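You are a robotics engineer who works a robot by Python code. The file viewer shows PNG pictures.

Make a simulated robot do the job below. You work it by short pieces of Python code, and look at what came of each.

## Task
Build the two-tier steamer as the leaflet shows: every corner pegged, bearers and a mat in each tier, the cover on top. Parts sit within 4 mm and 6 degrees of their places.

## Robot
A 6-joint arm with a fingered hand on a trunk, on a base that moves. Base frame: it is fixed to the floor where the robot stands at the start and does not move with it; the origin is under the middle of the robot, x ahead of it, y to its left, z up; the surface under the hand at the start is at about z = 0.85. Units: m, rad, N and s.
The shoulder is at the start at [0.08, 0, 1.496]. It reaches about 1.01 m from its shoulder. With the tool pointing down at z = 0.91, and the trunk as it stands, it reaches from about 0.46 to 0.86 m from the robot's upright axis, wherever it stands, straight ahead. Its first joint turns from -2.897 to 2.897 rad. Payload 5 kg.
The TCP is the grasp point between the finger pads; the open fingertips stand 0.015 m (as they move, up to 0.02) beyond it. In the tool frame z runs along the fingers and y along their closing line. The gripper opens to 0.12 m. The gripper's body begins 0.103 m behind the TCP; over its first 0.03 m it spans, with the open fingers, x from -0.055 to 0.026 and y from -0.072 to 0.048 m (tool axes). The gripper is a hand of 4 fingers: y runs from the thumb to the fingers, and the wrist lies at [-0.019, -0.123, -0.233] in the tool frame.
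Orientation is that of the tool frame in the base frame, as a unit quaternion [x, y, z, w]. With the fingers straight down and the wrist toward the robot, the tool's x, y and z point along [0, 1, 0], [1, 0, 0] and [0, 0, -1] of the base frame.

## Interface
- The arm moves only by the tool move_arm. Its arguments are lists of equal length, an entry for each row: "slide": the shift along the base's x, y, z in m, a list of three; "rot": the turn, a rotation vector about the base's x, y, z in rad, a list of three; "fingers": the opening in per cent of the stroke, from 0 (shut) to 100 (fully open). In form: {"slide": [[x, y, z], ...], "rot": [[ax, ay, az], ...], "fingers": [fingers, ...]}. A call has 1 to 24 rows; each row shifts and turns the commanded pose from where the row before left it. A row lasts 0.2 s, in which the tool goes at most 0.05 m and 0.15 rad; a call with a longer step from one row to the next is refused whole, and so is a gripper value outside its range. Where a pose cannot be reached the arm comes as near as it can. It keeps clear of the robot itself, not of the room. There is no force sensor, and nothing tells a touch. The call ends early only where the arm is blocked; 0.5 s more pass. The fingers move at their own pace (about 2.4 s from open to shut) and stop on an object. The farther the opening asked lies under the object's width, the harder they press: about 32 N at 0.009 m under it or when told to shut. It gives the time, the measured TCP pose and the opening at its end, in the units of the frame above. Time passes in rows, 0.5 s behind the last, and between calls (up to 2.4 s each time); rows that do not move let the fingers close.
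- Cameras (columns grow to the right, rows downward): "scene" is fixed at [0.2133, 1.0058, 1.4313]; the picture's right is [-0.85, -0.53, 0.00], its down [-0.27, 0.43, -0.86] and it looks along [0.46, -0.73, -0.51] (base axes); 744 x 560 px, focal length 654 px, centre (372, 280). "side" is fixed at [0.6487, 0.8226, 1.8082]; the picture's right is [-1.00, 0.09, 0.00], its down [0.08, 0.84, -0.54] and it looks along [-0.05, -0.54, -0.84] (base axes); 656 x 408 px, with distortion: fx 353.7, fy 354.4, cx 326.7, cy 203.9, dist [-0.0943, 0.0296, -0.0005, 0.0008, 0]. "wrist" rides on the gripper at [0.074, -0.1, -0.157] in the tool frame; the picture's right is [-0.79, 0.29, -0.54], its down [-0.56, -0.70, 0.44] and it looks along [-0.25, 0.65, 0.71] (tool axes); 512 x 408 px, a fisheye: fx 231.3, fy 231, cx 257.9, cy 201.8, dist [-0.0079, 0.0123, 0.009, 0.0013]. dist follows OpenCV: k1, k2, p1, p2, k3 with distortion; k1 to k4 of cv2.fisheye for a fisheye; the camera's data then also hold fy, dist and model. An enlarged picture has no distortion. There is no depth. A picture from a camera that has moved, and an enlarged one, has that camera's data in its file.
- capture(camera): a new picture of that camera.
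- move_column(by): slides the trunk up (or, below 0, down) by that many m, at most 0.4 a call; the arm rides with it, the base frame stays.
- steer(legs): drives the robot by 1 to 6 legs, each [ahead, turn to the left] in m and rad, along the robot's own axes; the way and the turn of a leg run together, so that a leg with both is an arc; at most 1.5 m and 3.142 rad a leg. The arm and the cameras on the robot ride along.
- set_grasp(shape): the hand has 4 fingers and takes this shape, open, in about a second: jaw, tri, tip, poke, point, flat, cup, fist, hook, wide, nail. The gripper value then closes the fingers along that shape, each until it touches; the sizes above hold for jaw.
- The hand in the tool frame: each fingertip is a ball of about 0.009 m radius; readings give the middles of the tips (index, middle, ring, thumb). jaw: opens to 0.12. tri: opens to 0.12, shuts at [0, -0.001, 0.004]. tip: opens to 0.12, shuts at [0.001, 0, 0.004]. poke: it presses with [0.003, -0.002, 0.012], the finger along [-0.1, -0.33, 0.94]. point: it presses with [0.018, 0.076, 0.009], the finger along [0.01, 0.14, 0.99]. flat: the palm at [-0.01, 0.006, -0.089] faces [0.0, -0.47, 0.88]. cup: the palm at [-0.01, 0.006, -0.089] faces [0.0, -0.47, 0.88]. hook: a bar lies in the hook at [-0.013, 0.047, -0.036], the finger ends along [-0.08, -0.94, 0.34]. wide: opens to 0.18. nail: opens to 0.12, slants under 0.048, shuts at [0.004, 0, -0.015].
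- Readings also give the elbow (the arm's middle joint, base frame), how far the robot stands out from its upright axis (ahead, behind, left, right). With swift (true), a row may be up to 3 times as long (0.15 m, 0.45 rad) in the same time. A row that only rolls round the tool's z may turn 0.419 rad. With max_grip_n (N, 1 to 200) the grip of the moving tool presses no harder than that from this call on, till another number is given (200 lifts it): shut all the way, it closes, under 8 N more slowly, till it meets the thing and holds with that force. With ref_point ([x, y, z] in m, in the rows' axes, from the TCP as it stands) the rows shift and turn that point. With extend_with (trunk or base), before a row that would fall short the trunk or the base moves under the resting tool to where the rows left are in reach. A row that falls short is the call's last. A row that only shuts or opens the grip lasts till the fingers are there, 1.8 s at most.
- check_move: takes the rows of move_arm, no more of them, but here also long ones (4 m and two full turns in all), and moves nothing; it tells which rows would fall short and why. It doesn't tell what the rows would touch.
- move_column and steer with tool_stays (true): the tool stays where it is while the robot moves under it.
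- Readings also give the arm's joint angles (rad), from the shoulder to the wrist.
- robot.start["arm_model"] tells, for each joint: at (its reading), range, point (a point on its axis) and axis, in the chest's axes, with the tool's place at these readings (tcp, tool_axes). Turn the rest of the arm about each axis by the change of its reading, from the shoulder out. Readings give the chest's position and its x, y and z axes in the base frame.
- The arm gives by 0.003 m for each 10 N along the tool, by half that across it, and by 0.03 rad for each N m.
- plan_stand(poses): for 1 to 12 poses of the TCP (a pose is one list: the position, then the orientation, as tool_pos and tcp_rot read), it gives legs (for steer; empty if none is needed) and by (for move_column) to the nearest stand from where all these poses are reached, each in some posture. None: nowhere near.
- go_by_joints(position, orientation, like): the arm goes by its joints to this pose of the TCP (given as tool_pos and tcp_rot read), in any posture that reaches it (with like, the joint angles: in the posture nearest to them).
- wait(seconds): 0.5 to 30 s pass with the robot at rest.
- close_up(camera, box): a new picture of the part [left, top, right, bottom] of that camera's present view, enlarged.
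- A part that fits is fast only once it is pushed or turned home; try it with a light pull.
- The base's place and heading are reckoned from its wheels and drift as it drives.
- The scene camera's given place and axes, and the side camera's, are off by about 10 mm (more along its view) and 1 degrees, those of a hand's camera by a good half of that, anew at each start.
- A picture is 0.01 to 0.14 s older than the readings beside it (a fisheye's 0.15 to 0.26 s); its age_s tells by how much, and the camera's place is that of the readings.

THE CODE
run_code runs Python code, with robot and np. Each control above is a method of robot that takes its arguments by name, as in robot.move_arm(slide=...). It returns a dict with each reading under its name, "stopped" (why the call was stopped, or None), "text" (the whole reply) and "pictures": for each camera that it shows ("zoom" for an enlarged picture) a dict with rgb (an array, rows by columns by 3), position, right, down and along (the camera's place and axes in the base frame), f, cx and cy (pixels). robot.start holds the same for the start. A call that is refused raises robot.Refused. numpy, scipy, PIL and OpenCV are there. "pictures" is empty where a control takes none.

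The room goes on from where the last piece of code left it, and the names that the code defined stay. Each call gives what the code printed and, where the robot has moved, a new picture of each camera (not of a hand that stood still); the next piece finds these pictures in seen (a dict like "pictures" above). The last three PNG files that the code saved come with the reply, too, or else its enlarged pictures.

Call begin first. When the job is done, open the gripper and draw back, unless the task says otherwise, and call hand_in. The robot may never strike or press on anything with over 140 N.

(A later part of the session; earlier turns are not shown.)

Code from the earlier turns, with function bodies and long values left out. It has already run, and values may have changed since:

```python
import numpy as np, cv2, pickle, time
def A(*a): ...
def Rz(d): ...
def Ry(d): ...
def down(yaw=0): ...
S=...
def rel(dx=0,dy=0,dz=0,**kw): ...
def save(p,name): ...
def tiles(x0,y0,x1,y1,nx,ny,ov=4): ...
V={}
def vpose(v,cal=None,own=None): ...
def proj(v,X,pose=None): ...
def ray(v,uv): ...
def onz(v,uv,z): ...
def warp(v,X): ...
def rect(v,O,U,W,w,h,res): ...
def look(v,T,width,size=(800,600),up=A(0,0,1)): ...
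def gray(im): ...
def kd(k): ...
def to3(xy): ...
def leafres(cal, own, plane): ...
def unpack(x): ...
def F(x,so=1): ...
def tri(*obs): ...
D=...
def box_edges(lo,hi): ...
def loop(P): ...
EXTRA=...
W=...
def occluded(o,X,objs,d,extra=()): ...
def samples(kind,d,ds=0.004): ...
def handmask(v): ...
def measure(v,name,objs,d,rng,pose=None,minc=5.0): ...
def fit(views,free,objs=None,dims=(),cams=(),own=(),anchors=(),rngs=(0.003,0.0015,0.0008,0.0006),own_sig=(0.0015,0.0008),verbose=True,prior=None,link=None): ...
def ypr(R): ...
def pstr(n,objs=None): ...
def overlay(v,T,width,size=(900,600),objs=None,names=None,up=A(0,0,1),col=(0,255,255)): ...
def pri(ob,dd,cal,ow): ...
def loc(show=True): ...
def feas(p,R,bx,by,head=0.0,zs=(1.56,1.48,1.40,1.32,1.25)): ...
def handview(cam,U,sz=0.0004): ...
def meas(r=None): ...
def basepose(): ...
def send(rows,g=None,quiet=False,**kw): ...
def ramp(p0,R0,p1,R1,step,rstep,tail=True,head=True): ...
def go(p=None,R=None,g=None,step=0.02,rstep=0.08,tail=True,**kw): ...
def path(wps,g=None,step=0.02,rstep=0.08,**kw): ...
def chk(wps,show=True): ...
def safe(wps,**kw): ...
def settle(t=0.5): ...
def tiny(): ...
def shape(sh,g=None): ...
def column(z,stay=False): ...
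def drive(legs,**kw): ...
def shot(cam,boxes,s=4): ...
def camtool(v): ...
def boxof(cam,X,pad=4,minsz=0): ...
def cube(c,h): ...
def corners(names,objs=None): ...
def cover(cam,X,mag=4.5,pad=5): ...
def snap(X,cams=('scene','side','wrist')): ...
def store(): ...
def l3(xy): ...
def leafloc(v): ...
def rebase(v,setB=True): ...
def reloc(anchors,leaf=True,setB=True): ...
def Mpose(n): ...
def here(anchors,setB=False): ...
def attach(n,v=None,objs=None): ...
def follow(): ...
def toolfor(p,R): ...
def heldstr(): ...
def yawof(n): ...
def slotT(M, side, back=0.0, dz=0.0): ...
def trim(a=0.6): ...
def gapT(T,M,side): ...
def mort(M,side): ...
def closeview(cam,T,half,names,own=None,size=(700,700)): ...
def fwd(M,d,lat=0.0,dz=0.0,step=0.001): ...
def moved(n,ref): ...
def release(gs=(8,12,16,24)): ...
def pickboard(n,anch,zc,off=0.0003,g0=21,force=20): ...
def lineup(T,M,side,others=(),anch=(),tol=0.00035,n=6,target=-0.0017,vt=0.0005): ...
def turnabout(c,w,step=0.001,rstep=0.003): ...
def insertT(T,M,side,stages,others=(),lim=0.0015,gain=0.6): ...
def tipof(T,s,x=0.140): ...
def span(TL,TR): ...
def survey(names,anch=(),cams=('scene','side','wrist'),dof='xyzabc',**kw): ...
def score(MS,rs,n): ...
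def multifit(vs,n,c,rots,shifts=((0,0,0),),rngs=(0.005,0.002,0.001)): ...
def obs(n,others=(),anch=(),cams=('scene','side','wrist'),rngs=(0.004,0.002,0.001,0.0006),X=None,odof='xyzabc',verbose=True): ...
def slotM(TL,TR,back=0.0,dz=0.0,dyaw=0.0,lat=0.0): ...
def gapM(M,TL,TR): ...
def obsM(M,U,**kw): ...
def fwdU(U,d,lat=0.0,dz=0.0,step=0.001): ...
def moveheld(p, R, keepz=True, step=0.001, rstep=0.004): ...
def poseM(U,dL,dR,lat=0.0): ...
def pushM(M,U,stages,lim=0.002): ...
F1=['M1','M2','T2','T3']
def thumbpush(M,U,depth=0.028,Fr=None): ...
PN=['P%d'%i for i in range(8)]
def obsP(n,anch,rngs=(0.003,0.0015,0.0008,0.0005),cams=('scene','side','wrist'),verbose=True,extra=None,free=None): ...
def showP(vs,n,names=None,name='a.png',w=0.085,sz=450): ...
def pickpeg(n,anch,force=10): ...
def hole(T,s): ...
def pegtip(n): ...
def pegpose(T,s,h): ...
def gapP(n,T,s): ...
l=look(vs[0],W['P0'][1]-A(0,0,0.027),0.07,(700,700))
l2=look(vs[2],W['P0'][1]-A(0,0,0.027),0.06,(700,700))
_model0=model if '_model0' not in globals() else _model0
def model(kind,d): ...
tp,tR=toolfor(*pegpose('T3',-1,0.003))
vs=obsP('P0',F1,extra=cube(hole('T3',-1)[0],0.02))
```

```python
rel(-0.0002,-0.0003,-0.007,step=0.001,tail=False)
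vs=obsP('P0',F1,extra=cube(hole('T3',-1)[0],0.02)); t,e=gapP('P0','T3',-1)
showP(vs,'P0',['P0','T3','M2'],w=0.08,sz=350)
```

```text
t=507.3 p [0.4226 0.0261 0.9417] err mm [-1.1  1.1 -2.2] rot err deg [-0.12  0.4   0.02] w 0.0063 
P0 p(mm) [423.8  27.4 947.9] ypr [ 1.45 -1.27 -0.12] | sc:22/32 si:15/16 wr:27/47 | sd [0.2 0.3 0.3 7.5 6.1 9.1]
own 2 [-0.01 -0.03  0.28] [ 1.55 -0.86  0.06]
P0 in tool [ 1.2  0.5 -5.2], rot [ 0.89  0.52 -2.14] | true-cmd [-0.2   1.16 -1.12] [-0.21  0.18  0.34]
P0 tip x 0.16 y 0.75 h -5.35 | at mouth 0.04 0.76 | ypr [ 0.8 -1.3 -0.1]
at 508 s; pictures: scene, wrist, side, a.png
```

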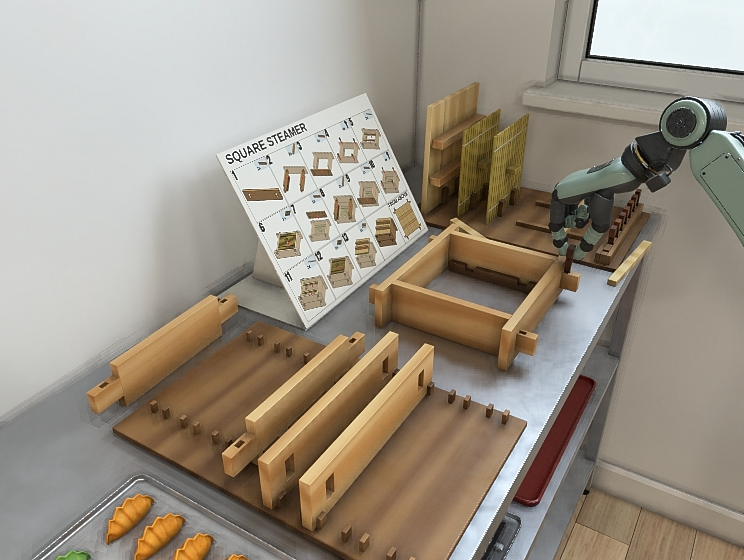

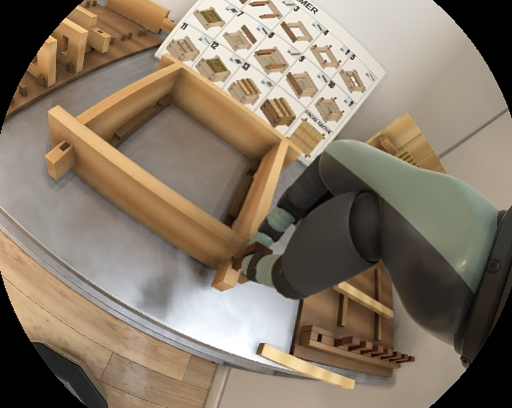

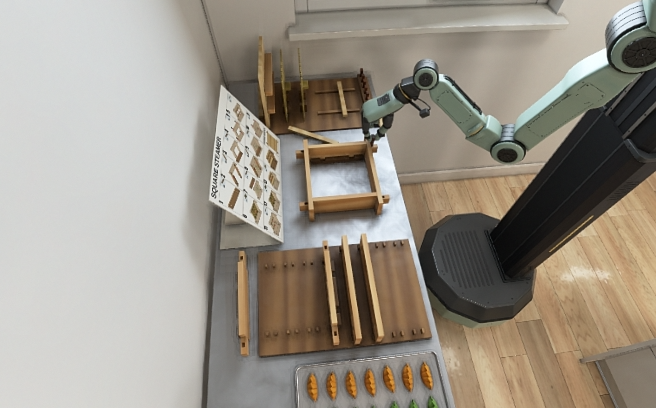

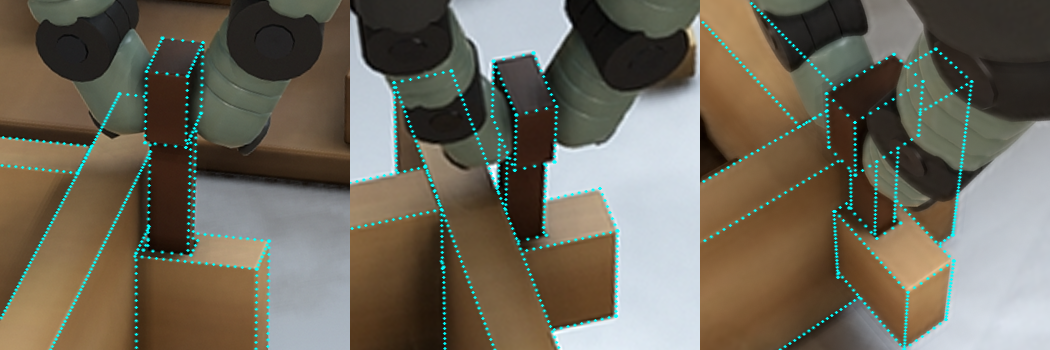

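```python
rel(0,-0.0005,-0.006,step=0.001,tail=False)
release((8,14,20))
def seepeg(n,T,s,show=True,names=None):
    c,R=hole(T,s); settle(); X=cube(c+A(0,0,0.01),(0.02,0.02,0.04))
    vs=[shot(k,[boxof(k,X,3,minsz=60)],6) for k in ('scene','side')]
    best=(-1,None)
    for h in (-0.036,-0.032,-0.028,-0.024,-0.020,-0.016,-0.012):
        W[n]=['P',*pegpose(T,s,h)]
        try: MS,rs=fit(vs,{n:'xyzab'},rngs=(0.002,0.001,0.0006),verbose=False)
        except Exception: continue
        sc=sum((np.abs(r)<0.0003).sum() for r in rs)
        if sc>best[0]: best=(sc,list(W[n]))
    W[n]=best[1]; gapP(n,T,s)
    if show: save(np.hstack([overlay(v,c+A(0,0,0.005),0.08,(400,400),names=names or [n])['rgb'] for v in vs]),'a.png')
    return vs
rel(dz=0.03,step=0.004)
vs=seepeg('P0','T3',-1)
```

```text
t=509.6 p [0.4228 0.0249 0.9357] err mm [-0.9  0.4 -2.2] rot err deg [-0.2   0.16  0.02] w 0.0056 
open 0.0239 [[0.0013, 0.0207, 0.0054], [-0.0111, -0.0039, -0.0554], [-0.0333, -0.0089, -0.0654], [0.0007, -0.0224, 0.0024]]
 t=515.0 p [0.4228 0.025  0.9663] err mm [-0.9  0.5 -1.6] rot err deg [-0.12  0.24  0.02] w 0.024 
P0 tip x 0.78 y -0.58 h -36.08 | at mouth 0.67 -0.54 | ypr [ 0.  -0.2 -0.1]
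at 516 s; pictures: scene, wrist, side, a.png
```

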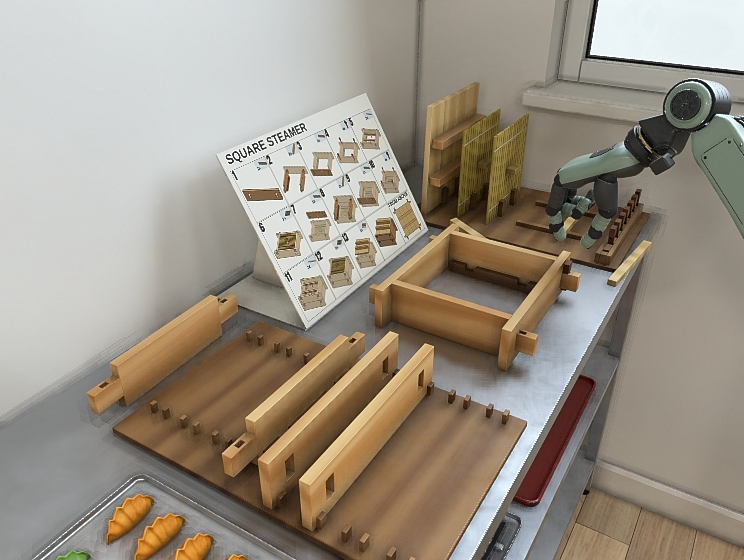

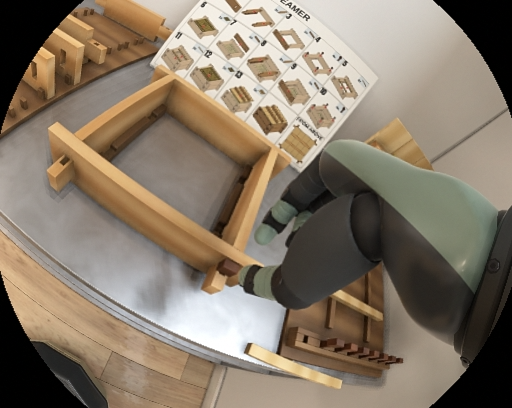

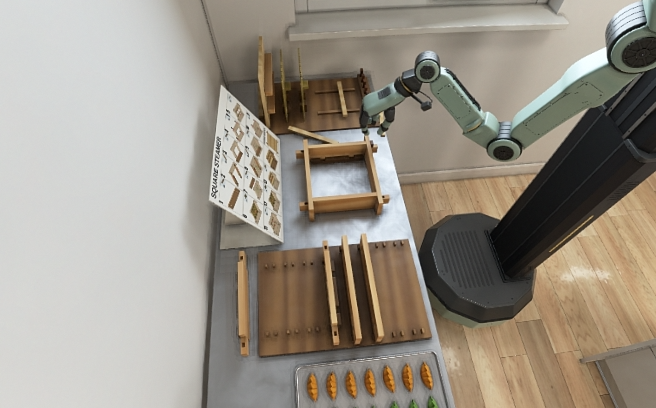

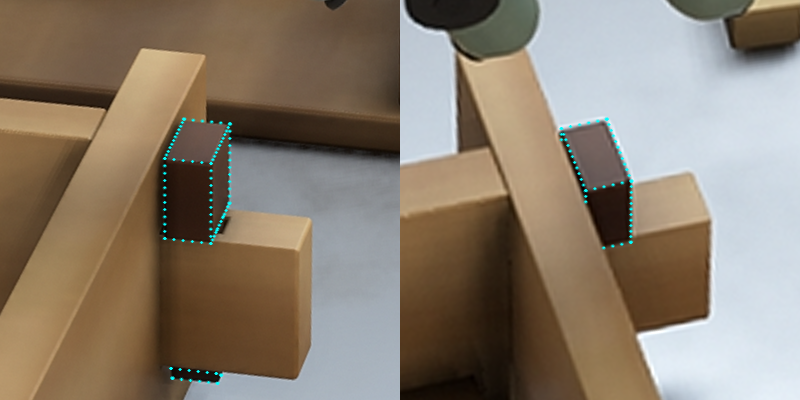

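```python
def placepeg(n,T,s,anch,ztop,zc=0.99):
    ex=cube(hole(T,s)[0],0.02)
    vs=obsP(n,anch+[k for k in PN if k!=n and W[k][1][1]<-0.1],verbose=False); print(heldstr()); trim(0.5)
    tp,tR=toolfor(*pegpose(T,s,0.027)); zc=max(zc,tp[2]+0.012)
    safe([((S.p[0],S.p[1]+0.03,zc),S.R),((tp[0],tp[1],zc),tR),(tp,tR)],step=0.012,rstep=0.03)
    vs=obsP(n,anch,extra=ex,verbose=False); gapP(n,T,s); trim(0.6)
    Rb=hole(T,s)[1]
    tp,tR=toolfor(*pegpose(T,s,0.023)); go(tp+Rb@A(s*0.0005,0,0),tR,step=0.001,rstep=0.004,quiet=True)
    vs=obsP(n,anch,extra=ex,verbose=False); t,e=gapP(n,T,s); trim(0.4)
    tp,tR=toolfor(*pegpose(T,s,0.0025)); go(tp+Rb@A(s*0.0004,0,0),S.R,step=0.002,quiet=True)
    for i in range(5):
        vs=obsP(n,anch,extra=ex,verbose=False); t,e=gapP(n,T,s)
        if abs(t[0])<0.0006 and abs(t[1])<0.0009: break
        go(S.p+Rb@A(-0.7*t[0],-0.7*t[1],0.002-t[2]),step=0.001,tail=False,quiet=True)
    else: showP(vs,n,[n,T],w=0.08,sz=350); raise RuntimeError('not lined up')
    z0=S.held[1][2]
    go(S.p+Rb@A(-0.4*t[0],-0.5*t[1],-0.0035-t[2]),step=0.001,tail=False,quiet=True)
    vs=obsP(n,anch,extra=ex,verbose=False); t,e=gapP(n,T,s); print(heldstr(),np.round(S.dev[0]*1000,1))
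    if t[2]>-0.002 or abs(e[2])>3 or abs(e[1])>4: showP(vs,n,[n,T],w=0.08,sz=350); raise RuntimeError('not in')
    zt=camtool(vs[2])[0][2]
    go(S.p+Rb@A(-0.4*t[0],-0.5*t[1],ztop+0.0165-zt),step=0.001,tail=False)
    release((8,14,20)); rel(dz=0.035,step=0.004)
    return seepeg(n,T,s)
pickpeg('P1',F1)
vs=placepeg('P1','T2',-1,F1,0.9192)
```

```text
t=520.3 p [ 0.3975 -0.1627  0.9362] err mm [-0.3 -0.1 -1.7] rot err deg [-0.24  0.08 -0.  ] w 0.0228 
true-cmd [ 0.67  0.16 -0.91] [-0.37  0.1   0.26]
 t=523.4 p [ 0.3966 -0.1617  0.9078] err mm [-1.2  1.  -2.1] rot err deg [ 0.32  0.16 -0.16] w 0.0228 
0.01 [0.0028, 0.0107, 0.0038] [-0.0003, -0.0135, 0.0024]
 t=527.3 p [ 0.396  -0.1631  0.9328] err mm [-1.7 -0.4 -1.1] rot err deg [ 0.32  0.16 -0.33] w 0.009 
 t=529.7 p [ 0.3972 -0.1622  0.9729] err mm [-0.6  0.4 -1. ] rot err deg [ 0.16  0.16 -0.33] w 0.009 
P1 in tool [-1.   1.3 -3.6], rot [ 3.32  2.39 -1.59]
 t=539.4 p [0.4211 0.2404 0.9763] err mm [-1.2  2.7 -0.3] rot err deg [0.33 0.18 0.14] w 0.0072 
P1 tip x -2.52 y 1.50 h 27.76 | at mouth -2.52 1.50 | ypr [ 1.5  0.2 -2.2]
P1 tip x -1.91 y 0.43 h 23.44 | at mouth -1.91 0.43 | ypr [ 0.5  0.2 -0.3]
P1 tip x -1.65 y -0.39 h 2.45 | at mouth -1.65 -0.39 | ypr [ 0.7  0.3 -0.9]
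P1 tip x 0.19 y -0.73 h 2.36 | at mouth 0.19 -0.73 | ypr [ 1.4 -0.3 -0.5]
P1 tip x -0.09 y 0.86 h -3.08 | at mouth -0.11 0.93 | ypr [ 1.9 -0.3 -1.4]
P1 in tool [ 0.8  0.2 -4.4], rot [ 3.  -1.1 -4.7] [-0.8  1.   0.8]
 t=551.7 p [0.4233 0.2367 0.9346] err mm [-0.5 -0.2 -0.3] rot err deg [ 0.04 -0.1  -0.38] w 0.0064 
open 0.0256 [[0.0019, 0.021, 0.0044], [-0.0118, -0.0052, -0.0559], [-0.0331, -0.0074, -0.0662], [0.0003, -0.0225, 0.0028]]
 t=557.5 p [0.4243 0.2376 0.9688] err mm [ 0.5  0.7 -1.1] rot err deg [-0.12 -0.09 -0.38] w 0.0256 
P1 tip x 0.72 y -0.18 h -36.16 | at mouth 0.64 -0.19 | ypr [-0.  -0.1  0. ]
at 558 s; pictures: scene, wrist, side, a.png
```

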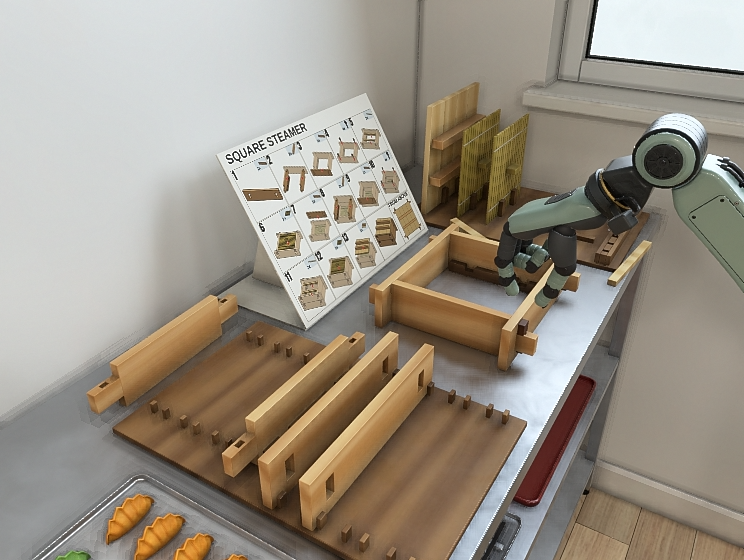

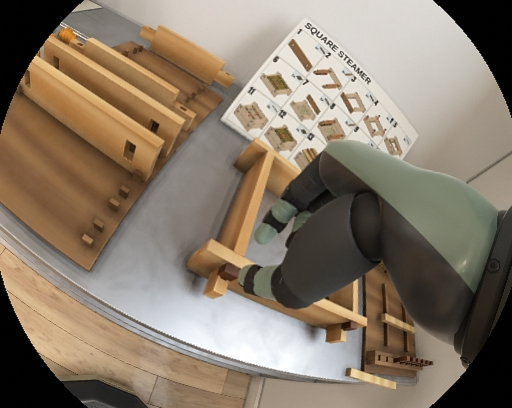

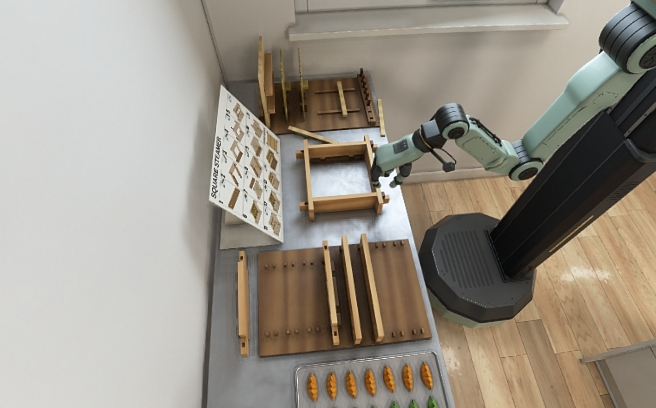

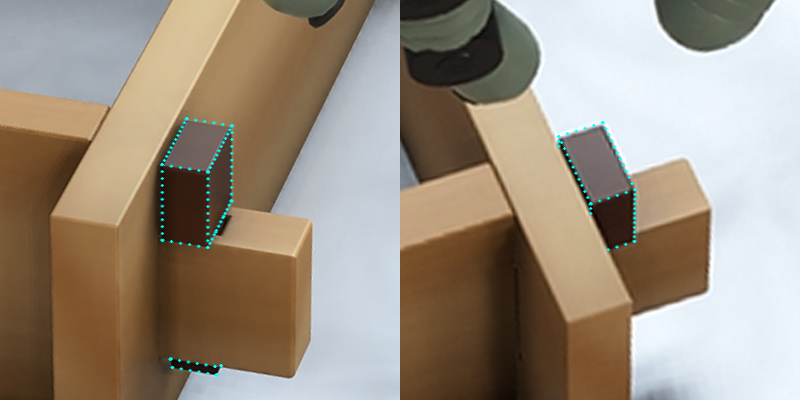

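```python
store()
for T in ('T3','T2'):
    c=hole(T,1)[0]; chk([((c[0],c[1],0.99),down(0.6)),((c[0],c[1],0.934),Ry(-3)@down(0.6))])
rel(dz=0.015,step=0.01)
pickpeg('P2',F1)
vs=placepeg('P2','T3',1,F1,0.9192)
```

```text
every row is in reach
every row is in reach
 t=559.7 p [0.4234 0.2387 0.9859] err mm [-0.4  1.8  1. ] rot err deg [-0.12 -0.09 -0.38] w 0.0256 
 t=567.8 p [ 0.3986 -0.1959  0.9385] err mm [0.5 2.1 0.6] rot err deg [ 0.16 -0.32 -0.49] w 0.02 
true-cmd [2.9  1.39 2.15] [-0.04 -0.44 -0.29]
 t=571.2 p [ 0.3963 -0.1979  0.9082] err mm [-1.8  0.1 -1.7] rot err deg [ 0.16  0.16 -0.16] w 0.02 
0.0056 [0.002, 0.011, 0.0052] [0.0, -0.0132, 0.0031]
 t=575.2 p [ 0.3959 -0.1989  0.9349] err mm [-2.2 -0.9  1. ] rot err deg [ 0.16  0.16 -0.16] w 0.0048 
 t=577.6 p [ 0.3953 -0.198   0.972 ] err mm [-2.8  0.  -1.9] rot err deg [ 0.16  0.16 -0.16] w 0.0047 
P2 in tool [ 1.1  0.7 -4.2], rot [ 1.92  0.04 -1.77]
 t=586.8 p [0.6565 0.029  0.974 ] err mm [-4.   1.  -2.1] rot err deg [ 0.26 -0.11 -0.18] w 0.0047 
P2 tip x -1.74 y 2.45 h 27.37 | at mouth -1.74 2.45 | ypr [ 1.5 -2.   0.1]
P2 tip x 0.80 y 0.77 h 23.12 | at mouth 0.80 0.77 | ypr [1.  0.1 0. ]
P2 tip x 0.92 y 0.51 h 3.45 | at mouth 0.92 0.51 | ypr [ 1.3  0.3 -0.3]
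P2 tip x -0.23 y 0.15 h 2.26 | at mouth -0.23 0.15 | ypr [ 1.5  0.7 -0. ]
P2 tip x -0.18 y -0.20 h -5.04 | at mouth -0.17 -0.21 | ypr [1.8 0.1 0.1]
P2 in tool [ 1.5 -0.1 -5.2], rot [ 0.23  0.34 -5.17] [-0.6  0.3 -0. ]
 t=598.6 p [0.6605 0.0271 0.9377] err mm [-1.2  0.1  2. ] rot err deg [ 0.06  0.04 -0.24] w 0.0055 
open 0.0209 [[0.0016, 0.0213, 0.0051], [-0.0108, -0.004, -0.0561], [-0.0332, -0.0088, -0.0651], [0.0, -0.022, 0.0044]]
 t=604.6 p [0.6599 0.0261 0.9716] err mm [-1.8 -0.9  0.9] rot err deg [ 0.06  0.04 -0.24] w 0.0209 
P2 tip x 0.21 y -0.12 h -36.19 | at mouth 0.18 -0.21 | ypr [-0.  -0.1  0.1]
at 605 s; pictures: scene, wrist, side, a.png
```

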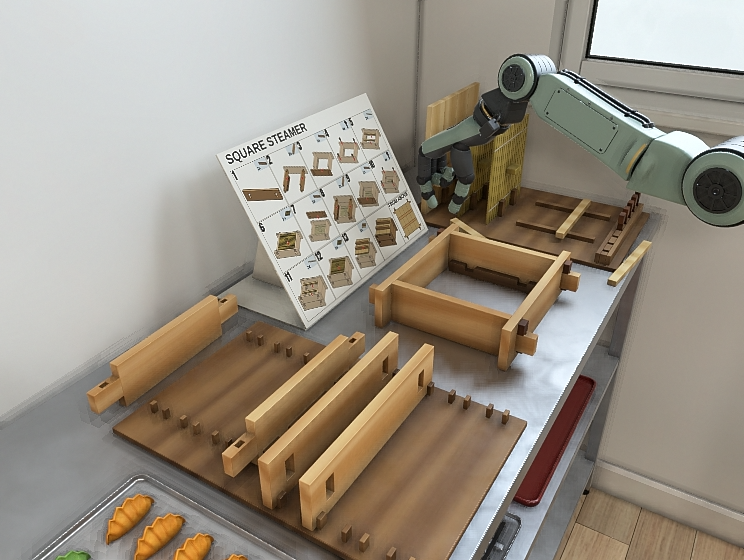

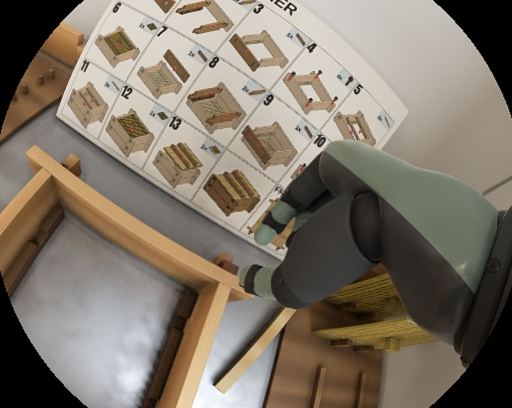

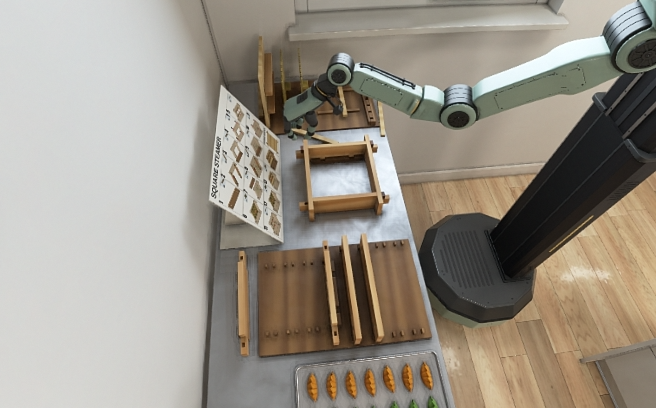

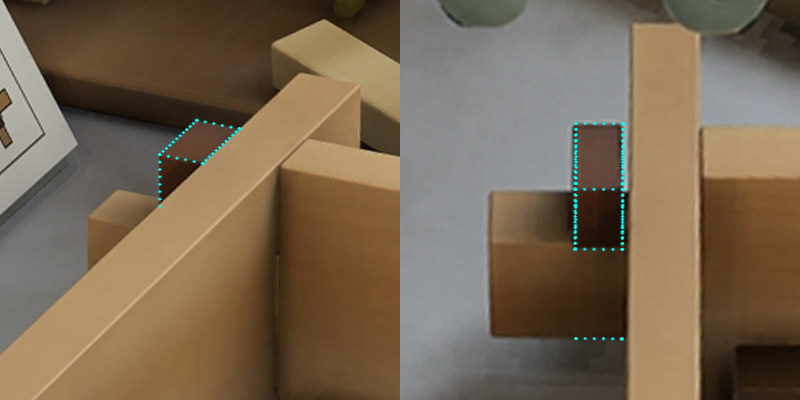

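```python
store(); rel(-0.03,0,0.012,step=0.01)
pickpeg('P3',F1)
vs=placepeg('P3','T2',1,F1,0.9192); store()
```

```text
t=607.2 p [0.6302 0.0279 0.9833] err mm [-1.4  0.9  0.6] rot err deg [ 0.06  0.04 -0.24] w 0.0209 
 t=613.7 p [ 0.398  -0.2342  0.9399] err mm [-0.5 -0.9  2. ] rot err deg [-0.32 -0.   -0.41] w 0.0201 
true-cmd [ 0.3  -1.57  2.69] [-0.38 -0.01 -0.33]
 t=617.2 p [ 0.3975 -0.2329  0.9068] err mm [-1.   0.4 -3.1] rot err deg [ 0.32  0.   -0.16] w 0.0201 
0.0051 [0.003, 0.0087, 0.0044] [-0.0006, -0.0129, 0.0035]
 t=621.3 p [ 0.3977 -0.2322  0.9314] err mm [-0.8  1.1 -2.5] rot err deg [ 0.24 -0.08 -0.16] w 0.0052 
 t=623.5 p [ 0.398  -0.2339  0.9716] err mm [-0.5 -0.6 -2.3] rot err deg [ 0.24 -0.08 -0.16] w 0.004 
P3 in tool [ 1.5  0.6 -5.8], rot [ 0.96  0.94 -0.15]
 t=636.0 p [0.6596 0.2374 0.9724] err mm [ 0.4 -0.  -2. ] rot err deg [0.52 0.24 0.07] w 0.0054 
P3 tip x -1.78 y 2.65 h 27.78 | at mouth -1.78 2.65 | ypr [2.3 0.2 0.4]
P3 tip x 1.61 y 1.48 h 22.42 | at mouth 1.61 1.48 | ypr [2.3 0.4 0.3]
P3 tip x 1.61 y 1.59 h 1.74 | at mouth 1.61 1.59 | ypr [2.8 0.4 0.3]
P3 tip x -0.04 y 0.65 h 1.67 | at mouth -0.04 0.65 | ypr [3.2 0.6 0.2]
P3 tip x -0.13 y -0.47 h -3.38 | at mouth -0.14 -0.51 | ypr [ 3.1 -0.2  0.8]
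P3 in tool [ 1.5 -0.2 -6.7], rot [ 0.87  1.62 -5.54] [ 0.4  0.1 -0.8]
 t=648.0 p [0.6594 0.2361 0.9364] err mm [ 0.1 -0.4 -0.1] rot err deg [ 0.02  0.09 -0.28] w 0.0041 
open 0.0257 [[0.0008, 0.0205, 0.005], [-0.0109, -0.0038, -0.0552], [-0.0335, -0.008, -0.0655], [0.0003, -0.022, 0.0029]]
 t=654.0 p [0.6591 0.2353 0.9713] err mm [-0.2 -1.2 -0.2] rot err deg [ 0.02  0.09 -0.28] w 0.0257 
P3 tip x -1.26 y 1.70 h -8.52 | at mouth -1.32 1.69 | ypr [-0.  -0.4  0.1]
at 655 s; pictures: scene, wrist, side, a.png
```

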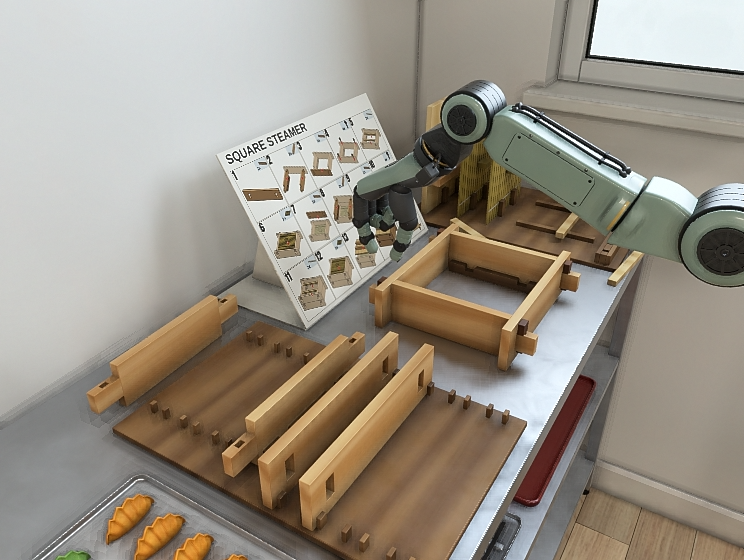

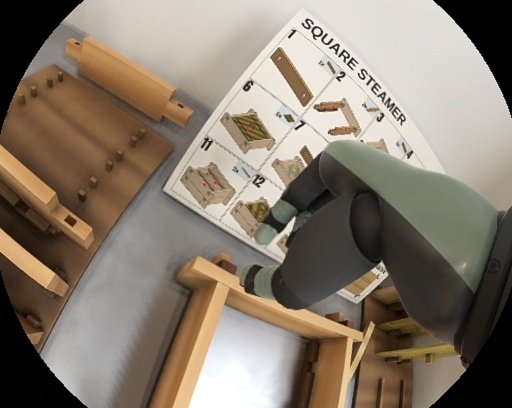

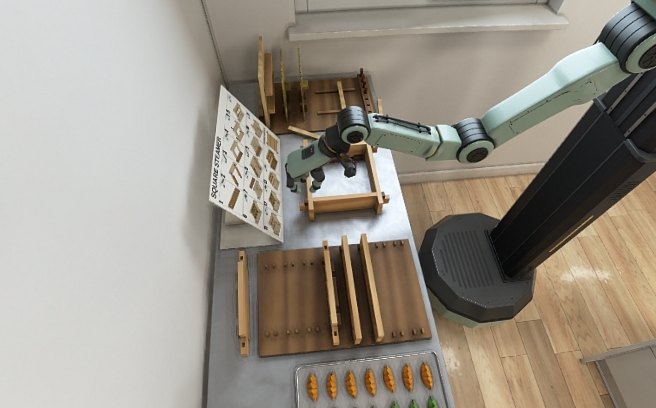

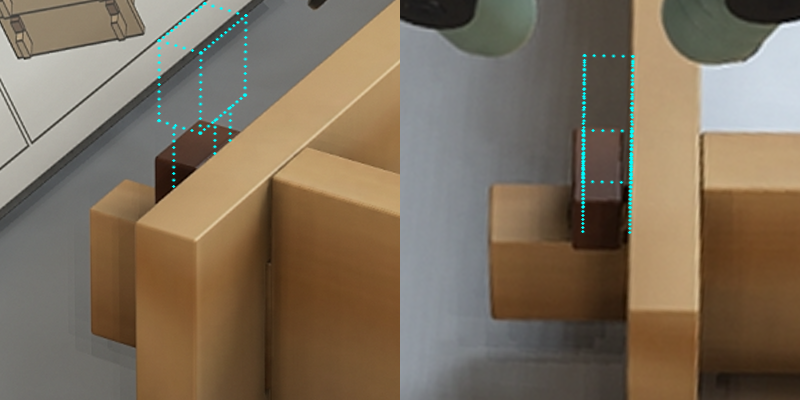

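```python
def seepeg(n,T,s,show=True,names=None):
    c,R=hole(T,s); settle(); X=cube(c+A(0,0,0.01),(0.02,0.02,0.04))
    vs=[shot(k,[boxof(k,X,3,minsz=60)],6) for k in ('scene','side')]
    best=(-1,None)
    for h in (-0.036,-0.032,-0.028,-0.024,-0.020,-0.016,-0.012):
        W[n]=['P',*pegpose(T,s,h)]
        try: MS,rs=fit(vs,{n:'xyzab'},rngs=(0.002,0.001,0.0006),verbose=False)
        except Exception: continue
        sc=score(MS,rs,n)
        if sc>best[0]: best=(sc,list(W[n]))
        if sc>0.7: break
    W[n]=best[1]; gapP(n,T,s); print('score %.2f'%best[0])
    if show: save(np.hstack([overlay(v,c+A(0,0,0.005),0.08,(300,300),names=names or [n])['rgb'] for v in vs]),'a.png')
    return vs
seepeg('P3','T2',1,False)
safe([((0.60,0.36,1.0),down(0))])
settle(); V['scene3']=shot('scene',tiles(410,70,670,300,2,3),5); V['side3']=shot('side',tiles(245,25,400,155,2,2),6)
a=look(V['w11'],(0.52,-0.17,0.87),0.50,(1000,750)); save(a,'a.png')
b=look(V['side3'],(0.58,-0.2,0.92),0.56,(1100,750)); save(b,'b.png')
```

```text
P3 tip x 0.29 y 0.07 h -35.98 | at mouth 0.15 0.02 | ypr [-0.  -0.2  0.1]
score 0.72
 t=658.2 p [0.6006 0.3593 0.9986] err mm [ 0.6 -0.7 -1.4] rot err deg [ 0.16 -0.16 -0.37] w 0.0257
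at 659 s; pictures: scene, wrist, side, a.png, b.png
```

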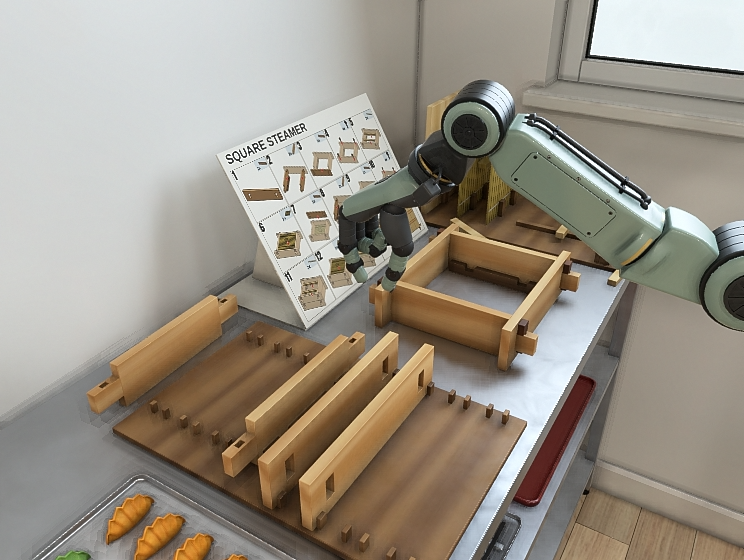

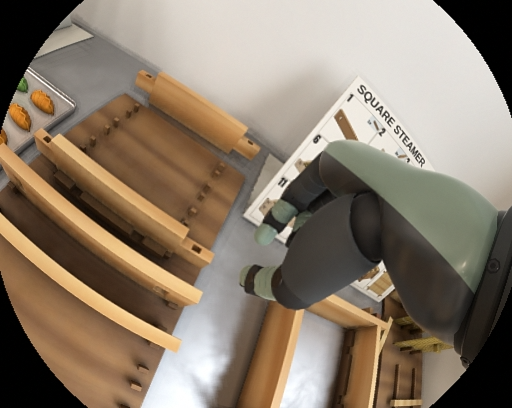

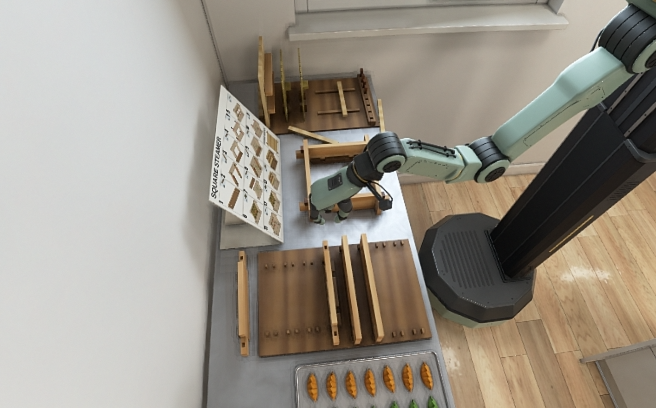

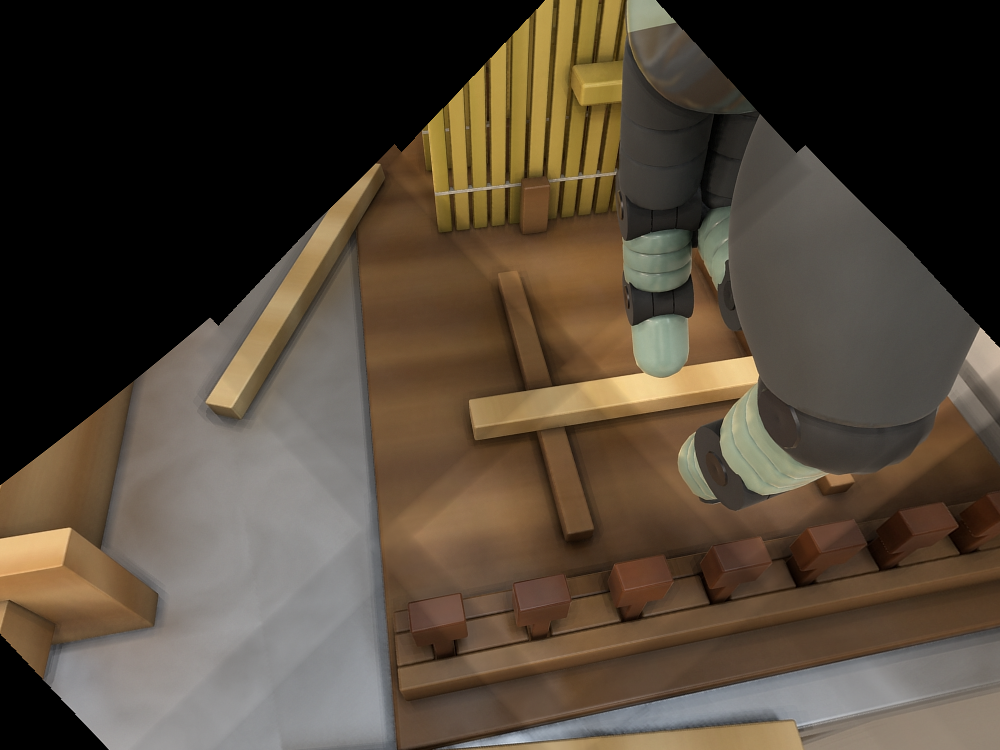

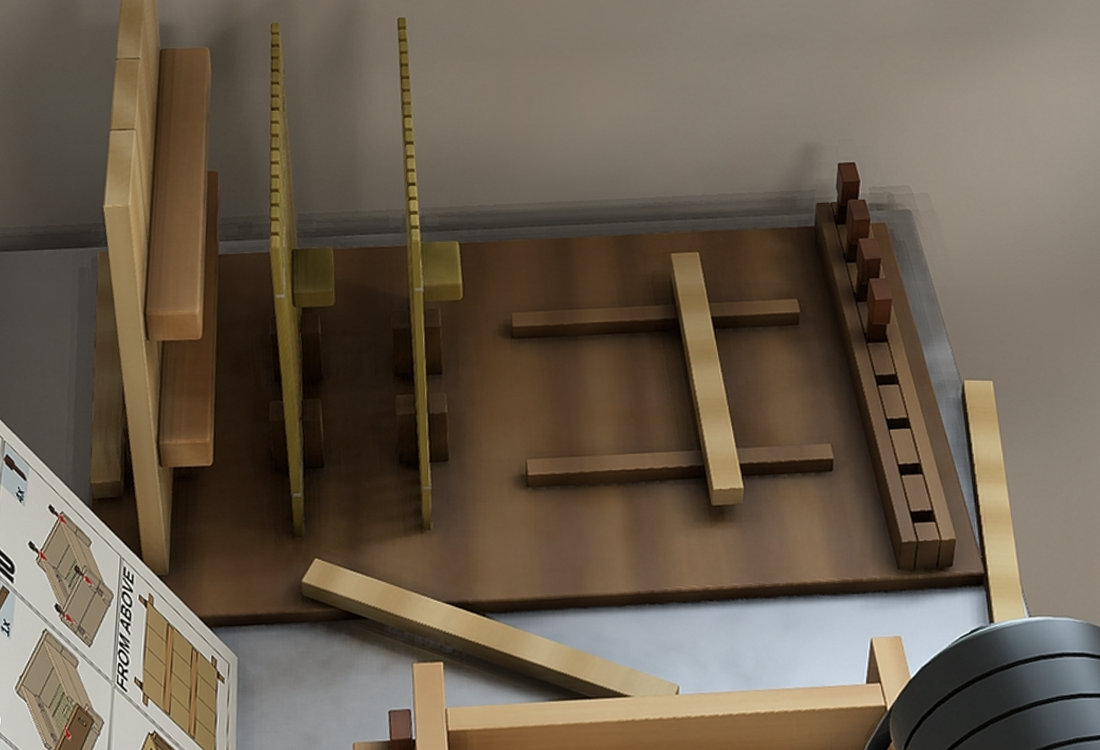

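```python
c=look(V['scene2'],(0.71,-0.25,0.965),0.30,(800,800)); d=look(V['w9'],(0.70,-0.25,0.95),0.40,(800,800)); save(np.hstack([c['rgb'],d['rgb']]),'a.png')
z0=tri((a,(469,400)),(b,(713,490))); print(z0,tri((a,(474,427)),(b,(743,489)))); print(onz(b,[(671,254),(699,252)],z0[0][2]))
print('B1',tri((a,(384,170)),(b,(316,559))),onz(a,[(206,404),(232,408)],0.860))
print('B2',onz(b,[(964,381),(993,380)],0.8595),'B3',onz(b,[(91,485),(122,484),(100,252)],0.8695))
```

```text
(array([ 0.5005, -0.1518,  0.8802]), array([0.1, 0.1])) (array([ 0.4853, -0.1517,  0.8801]), array([0.3, 0.3]))
[[ 0.5024 -0.3454  0.8802]
 [ 0.4865 -0.3462  0.8802]]
B1 (array([ 0.7015, -0.1249,  0.8701]), array([0.4, 0.4])) [[ 0.5357 -0.0227  0.86  ]
 [ 0.5309 -0.0358  0.86  ]]
B2 [[ 0.3516 -0.2503  0.8595]
 [ 0.3358 -0.2501  0.8595]] B3 [[ 0.817  -0.1876  0.8695]
 [ 0.8012 -0.1873  0.8695]
 [ 0.8245 -0.3821  0.8695]]
at 659 s; pictures: a.png
```

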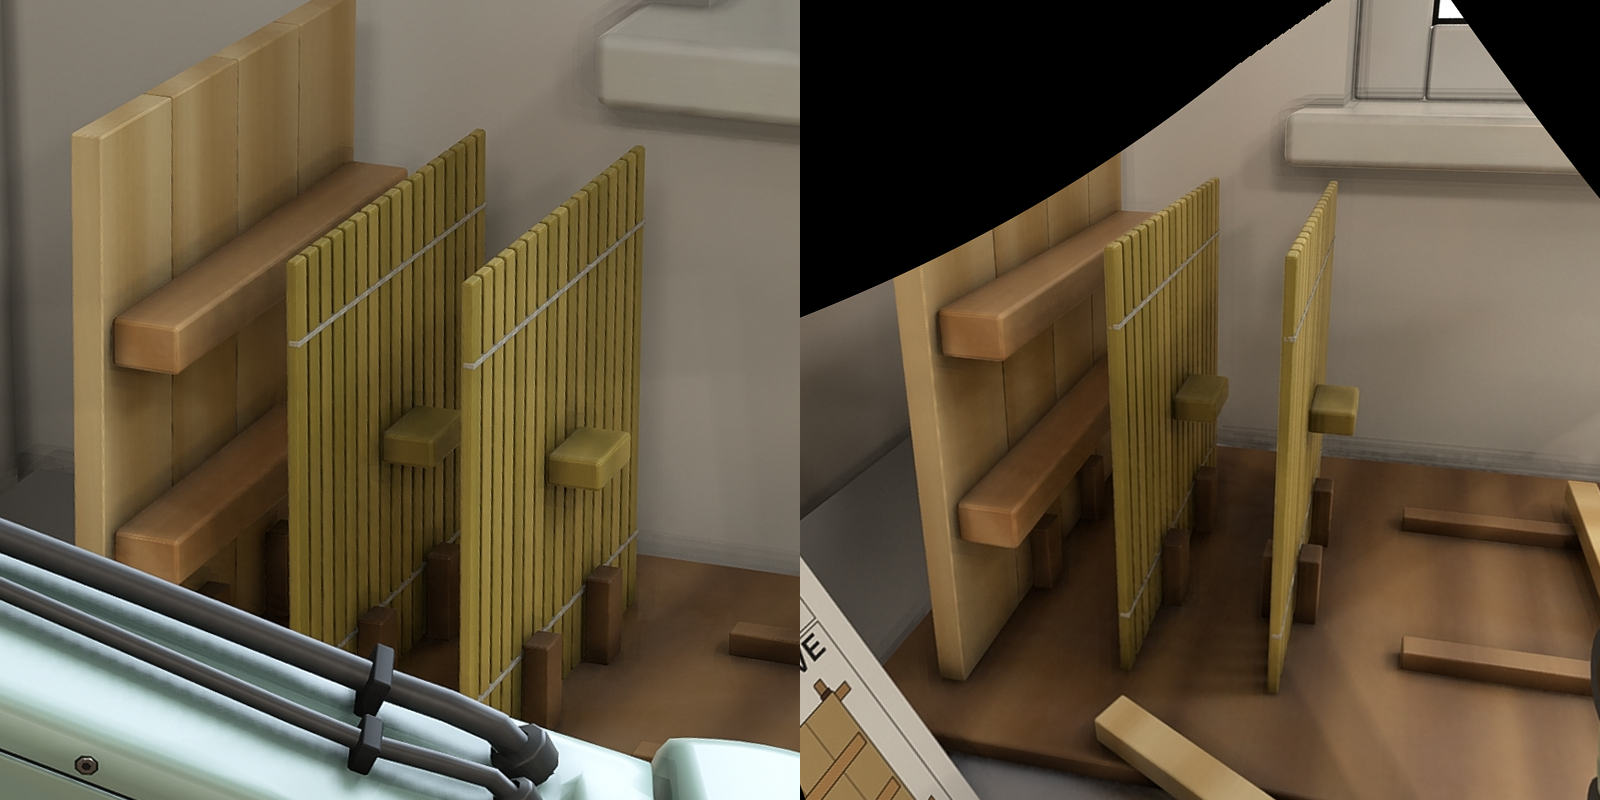

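```python
def T3(n,*o): print(n,tri(*o))
D8=lambda x,y:(x-800,y)
T3('mat1 top near',(c,(470,280)),(d,D8(1290,252)),(b,(415,244)))
T3('mat1 top far',(c,(640,146)),(d,D8(1333,181)),(b,(402,18)))
T3('mat1 bottom near',(d,D8(1274,693)),(b,(427,529)))
T3('mat2 top near',(c,(295,259)),(d,D8(1112,244)),(b,(276,250)))
T3('knob1 top near out',(c,(600,463)),(d,D8(1354,399)),(b,(462,284)))
T3('knob1 top far out',(c,(629,431)),(d,D8(1358,388)),(b,(459,242)))
T3('knob1 bot near out',(c,(600,489)),(d,D8(1352,435)),(b,(462,300)))
T3('knob1 top near in',(c,(549,458)),(d,D8(1311,396)))
T3('cover top near +x',(c,(73,134)),(b,(105,207)))
T3('cover top near -x',(c,(100,138)),(b,(130,206)))
T3('cover bot near -x',(d,D8(965,680)),(b,(168,573)))
T3('batten1 top near out',(c,(177,327)),(d,D8(1003,321)),(b,(203,312)))
T3('batten1 bot near out',(c,(177,374)),(d,D8(1005,362)),(b,(201,340)))
T3('batten1 top near in',(c,(115,318)),(d,D8(940,312)),(b,(147,314)))
T3('batten1 top far out',(c,(406,168)),(b,(210,48)))
T3('batten2 top near out',(c,(177,541)),(d,D8(1016,515)),(b,(214,441)))
T3('batten2 bot near out',(d,D8(1016,548)),(b,(212,466)))
```

```text
mat1 top near (array([ 0.6449, -0.1494,  1.0487]), array([1.6, 0.5, 1.5]))
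mat1 top far (array([ 0.6475, -0.3401,  1.0468]), array([0.3, 0.2, 0.1]))
mat1 bottom near (array([ 0.6459, -0.1613,  0.8525]), array([0.1, 0.1]))
mat2 top near (array([ 0.7087, -0.1491,  1.0486]), array([1. , 0.7, 1.6]))
knob1 top near out (array([ 0.6226, -0.2247,  0.9636]), array([2.9, 4. , 1.4]))
knob1 top far out (array([ 0.6232, -0.2616,  0.9598]), array([0.7, 0.8, 0.3]))
knob1 bot near out (array([ 0.623 , -0.2283,  0.9488]), array([0.5, 0.3, 0.2]))
knob1 top near in (array([ 0.6437, -0.2332,  0.9603]), array([3.5, 3.5]))
cover top near +x (array([ 0.7821, -0.1288,  1.0913]), array([0.3, 0.3]))
cover top near -x (array([ 0.7713, -0.1283,  1.0913]), array([0., 0.]))
cover bot near -x (array([ 0.7761, -0.1302,  0.8601]), array([0.2, 0.2]))
batten1 top near out (array([ 0.7454, -0.1344,  1.0237]), array([1.3, 1.3, 0.6]))
batten1 bot near out (array([ 0.7473, -0.1362,  1.0062]), array([0.5, 0.6, 0.3]))
batten1 top near in (array([ 0.7706, -0.1353,  1.024 ]), array([0.5, 0.5, 0.4]))
batten1 top far out (array([ 0.7486, -0.3516,  1.0247]), array([0.3, 0.3]))
batten2 top near out (array([ 0.7464, -0.1323,  0.9452]), array([0.8, 0.9, 0.5]))
batten2 bot near out (array([ 0.7488, -0.1351,  0.9271]), array([0.1, 0.1]))
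at 659 s; pictures: none, as the robot has not moved
```

```python
D.update(Gx=0.189,Gy=0.189,Gt=0.005,Kx=0.012,Ky=0.034,Kz=0.020,Cx=0.231,Cy=0.231,Ct=0.011,Nx=0.018,Ny=0.217,Nz=0.025,Ns=0.0395,Bl=0.194,Bw=0.0155,Bh=0.0105)
EXTRA['G']=lambda d:[(A(-d['Gx']/2,-d['Gy']/2,-d['Gt']/2),A(d['Gx']/2,d['Gy']/2,d['Gt']/2)),(A(-d['Kx']/2,-d['Ky']/2,d['Gt']/2-0.0005),A(d['Kx']/2,d['Ky']/2,d['Gt']/2+d['Kz']))]
EXTRA['C']=lambda d:[(A(-d['Cx']/2,-d['Cy']/2,-d['Ct']/2),A(d['Cx']/2,d['Cy']/2,d['Ct']/2))]+[(A(s*d['Ns']-d['Nx']/2,-d['Ny']/2,d['Ct']/2-0.0005),A(s*d['Ns']+d['Nx']/2,d['Ny']/2,d['Ct']/2+d['Nz'])) for s in(-1,1)]
W['G1']=['G',A(0.6455,-0.2445,0.954),Rz(0.6)@Ry(-90)]
W['G2']=['G',A(0.7095,-0.244,0.954),Rz(0.6)@Ry(-90)]
W['C']=['C',A(0.7795,-0.2435,0.9755),Rz(0.6)@Ry(-91.2)]
def barfrom(p,q):
    x=A(*q)-A(*p); x/=np.linalg.norm(x); y=np.cross([0,0,1],x); y/=np.linalg.norm(y); R=np.stack([x,y,np.cross(x,y)],1)
    return ['B',(A(*p)+A(*q))/2-R[:,2]*D['Bh']/2,R]
W['B0']=barfrom((0.4945,-0.3458,0.8802),(0.493,-0.1518,0.8802))
W['B1']=barfrom((0.7045,-0.118,0.872),(0.5333,-0.0292,0.860))
W['B2']=barfrom((0.3437,-0.2502,0.8597),(0.362,-0.057,0.8597))
W['B3']=barfrom((0.8167,-0.382,0.8697),(0.809,-0.1875,0.8697))
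old={k:v for k,v in W.items() if k in('G1','G2','C','B0','B1','B2','B3')}
vsR=[V[k] for k in('scene0','scene2','side2','side3','w7','w9','w10','w11')]
fit(vsR,{n:'xyzabc' for n in old if n!='B3'},objs=old,rngs=(0.004,0.003,0.002),verbose=False)
fit(vsR,{n:'xyzabc' for n in old if n!='B3'},objs=old,dims=['Gx','Gy','Gt','Kx','Ky','Kz','Cx','Cy','Ct','Nx','Ny','Nz','Ns','Bl','Bw','Bh'],rngs=(0.003,0.0015,0.001,0.0007))
W.update(old)
save(np.hstack([overlay(V['scene2'],(0.71,-0.25,0.965),0.32,(650,650),objs=old)['rgb'],overlay(V['side2'],(0.58,-0.2,0.92),0.56,(950,650),objs=old)['rgb']]),'a.png')
```

```text
G1 p(mm) [ 646.6 -246.5  953.5] ypr [ 153.64  -89.95 -152.94] | sc:85/175 sc:117/181 si:133/176 si:127/176 wr:39/166 wr:69/133 wr:24/73 wr:31/87 | sd [0.  0.1 0.1 1.1 0.5 0.4]
G2 p(mm) [ 711.6 -246.   953.3] ypr [ 33.44 -89.96 -32.85] | sc:87/145 sc:102/139 si:121/177 si:111/177 wr:50/68 wr:68/173 wr:2/9 | sd [0.1 0.1 0.1 1.1 0.6 0.6]
C p(mm) [ 780.7 -245.3  975.4] ypr [ 175.69  -88.78 -175.05] | sc:164/228 sc:167/222 si:195/289 si:194/289 wr:100/159 wr:98/167 | sd [0.1 0.2 0.1 0.7 0.5 0.5]
B0 p(mm) [ 493.8 -248.4  875.2] ypr [90.66  0.04 -0.98] | sc:83/87 sc:72/87 si:81/87 si:81/87 wr:38/57 wr:41/80 wr:84/87 wr:19/83 | sd [0.  0.1 0.1 1.1 5.2 0.5]
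B1 p(mm) [618.7 -73.1 861.6] ypr [153.48   3.23   5.86] | sc:71/87 si:80/87 si:70/87 wr:82/87 wr:76/84 wr:54/75 | sd [0.1 0.1 0.1 5.1 2.7 0.8]
B2 p(mm) [ 354.2 -152.1  855.3] ypr [84.26 -0.01 -0.16] | sc:83/87 sc:7/47 si:75/87 si:63/87 wr:60/73 wr:25/30 wr:30/84 | sd [0.  0.1 0.1 1.5 5.9 0.6]
{'Gx': np.float64(186.79), 'Gy': np.float64(187.43), 'Gt': np.float64(4.19), 'Kx': np.float64(9.12), 'Ky': np.float64(36.51), 'Kz': np.float64(21.73), 'Cx': np.float64(231.01), 'Cy': np.float64(231.18), 'Ct': np.float64(11.88), 'Nx': np.float64(15.28), 'Ny': np.float64(220.29), 'Nz': np.float64(25.99), 'Ns': np.float64(40.07), 'Bl': np.float64(193.69), 'Bw': np.float64(15.55), 'Bh': np.float64(11.31)}
at 659 s; pictures: a.png
```

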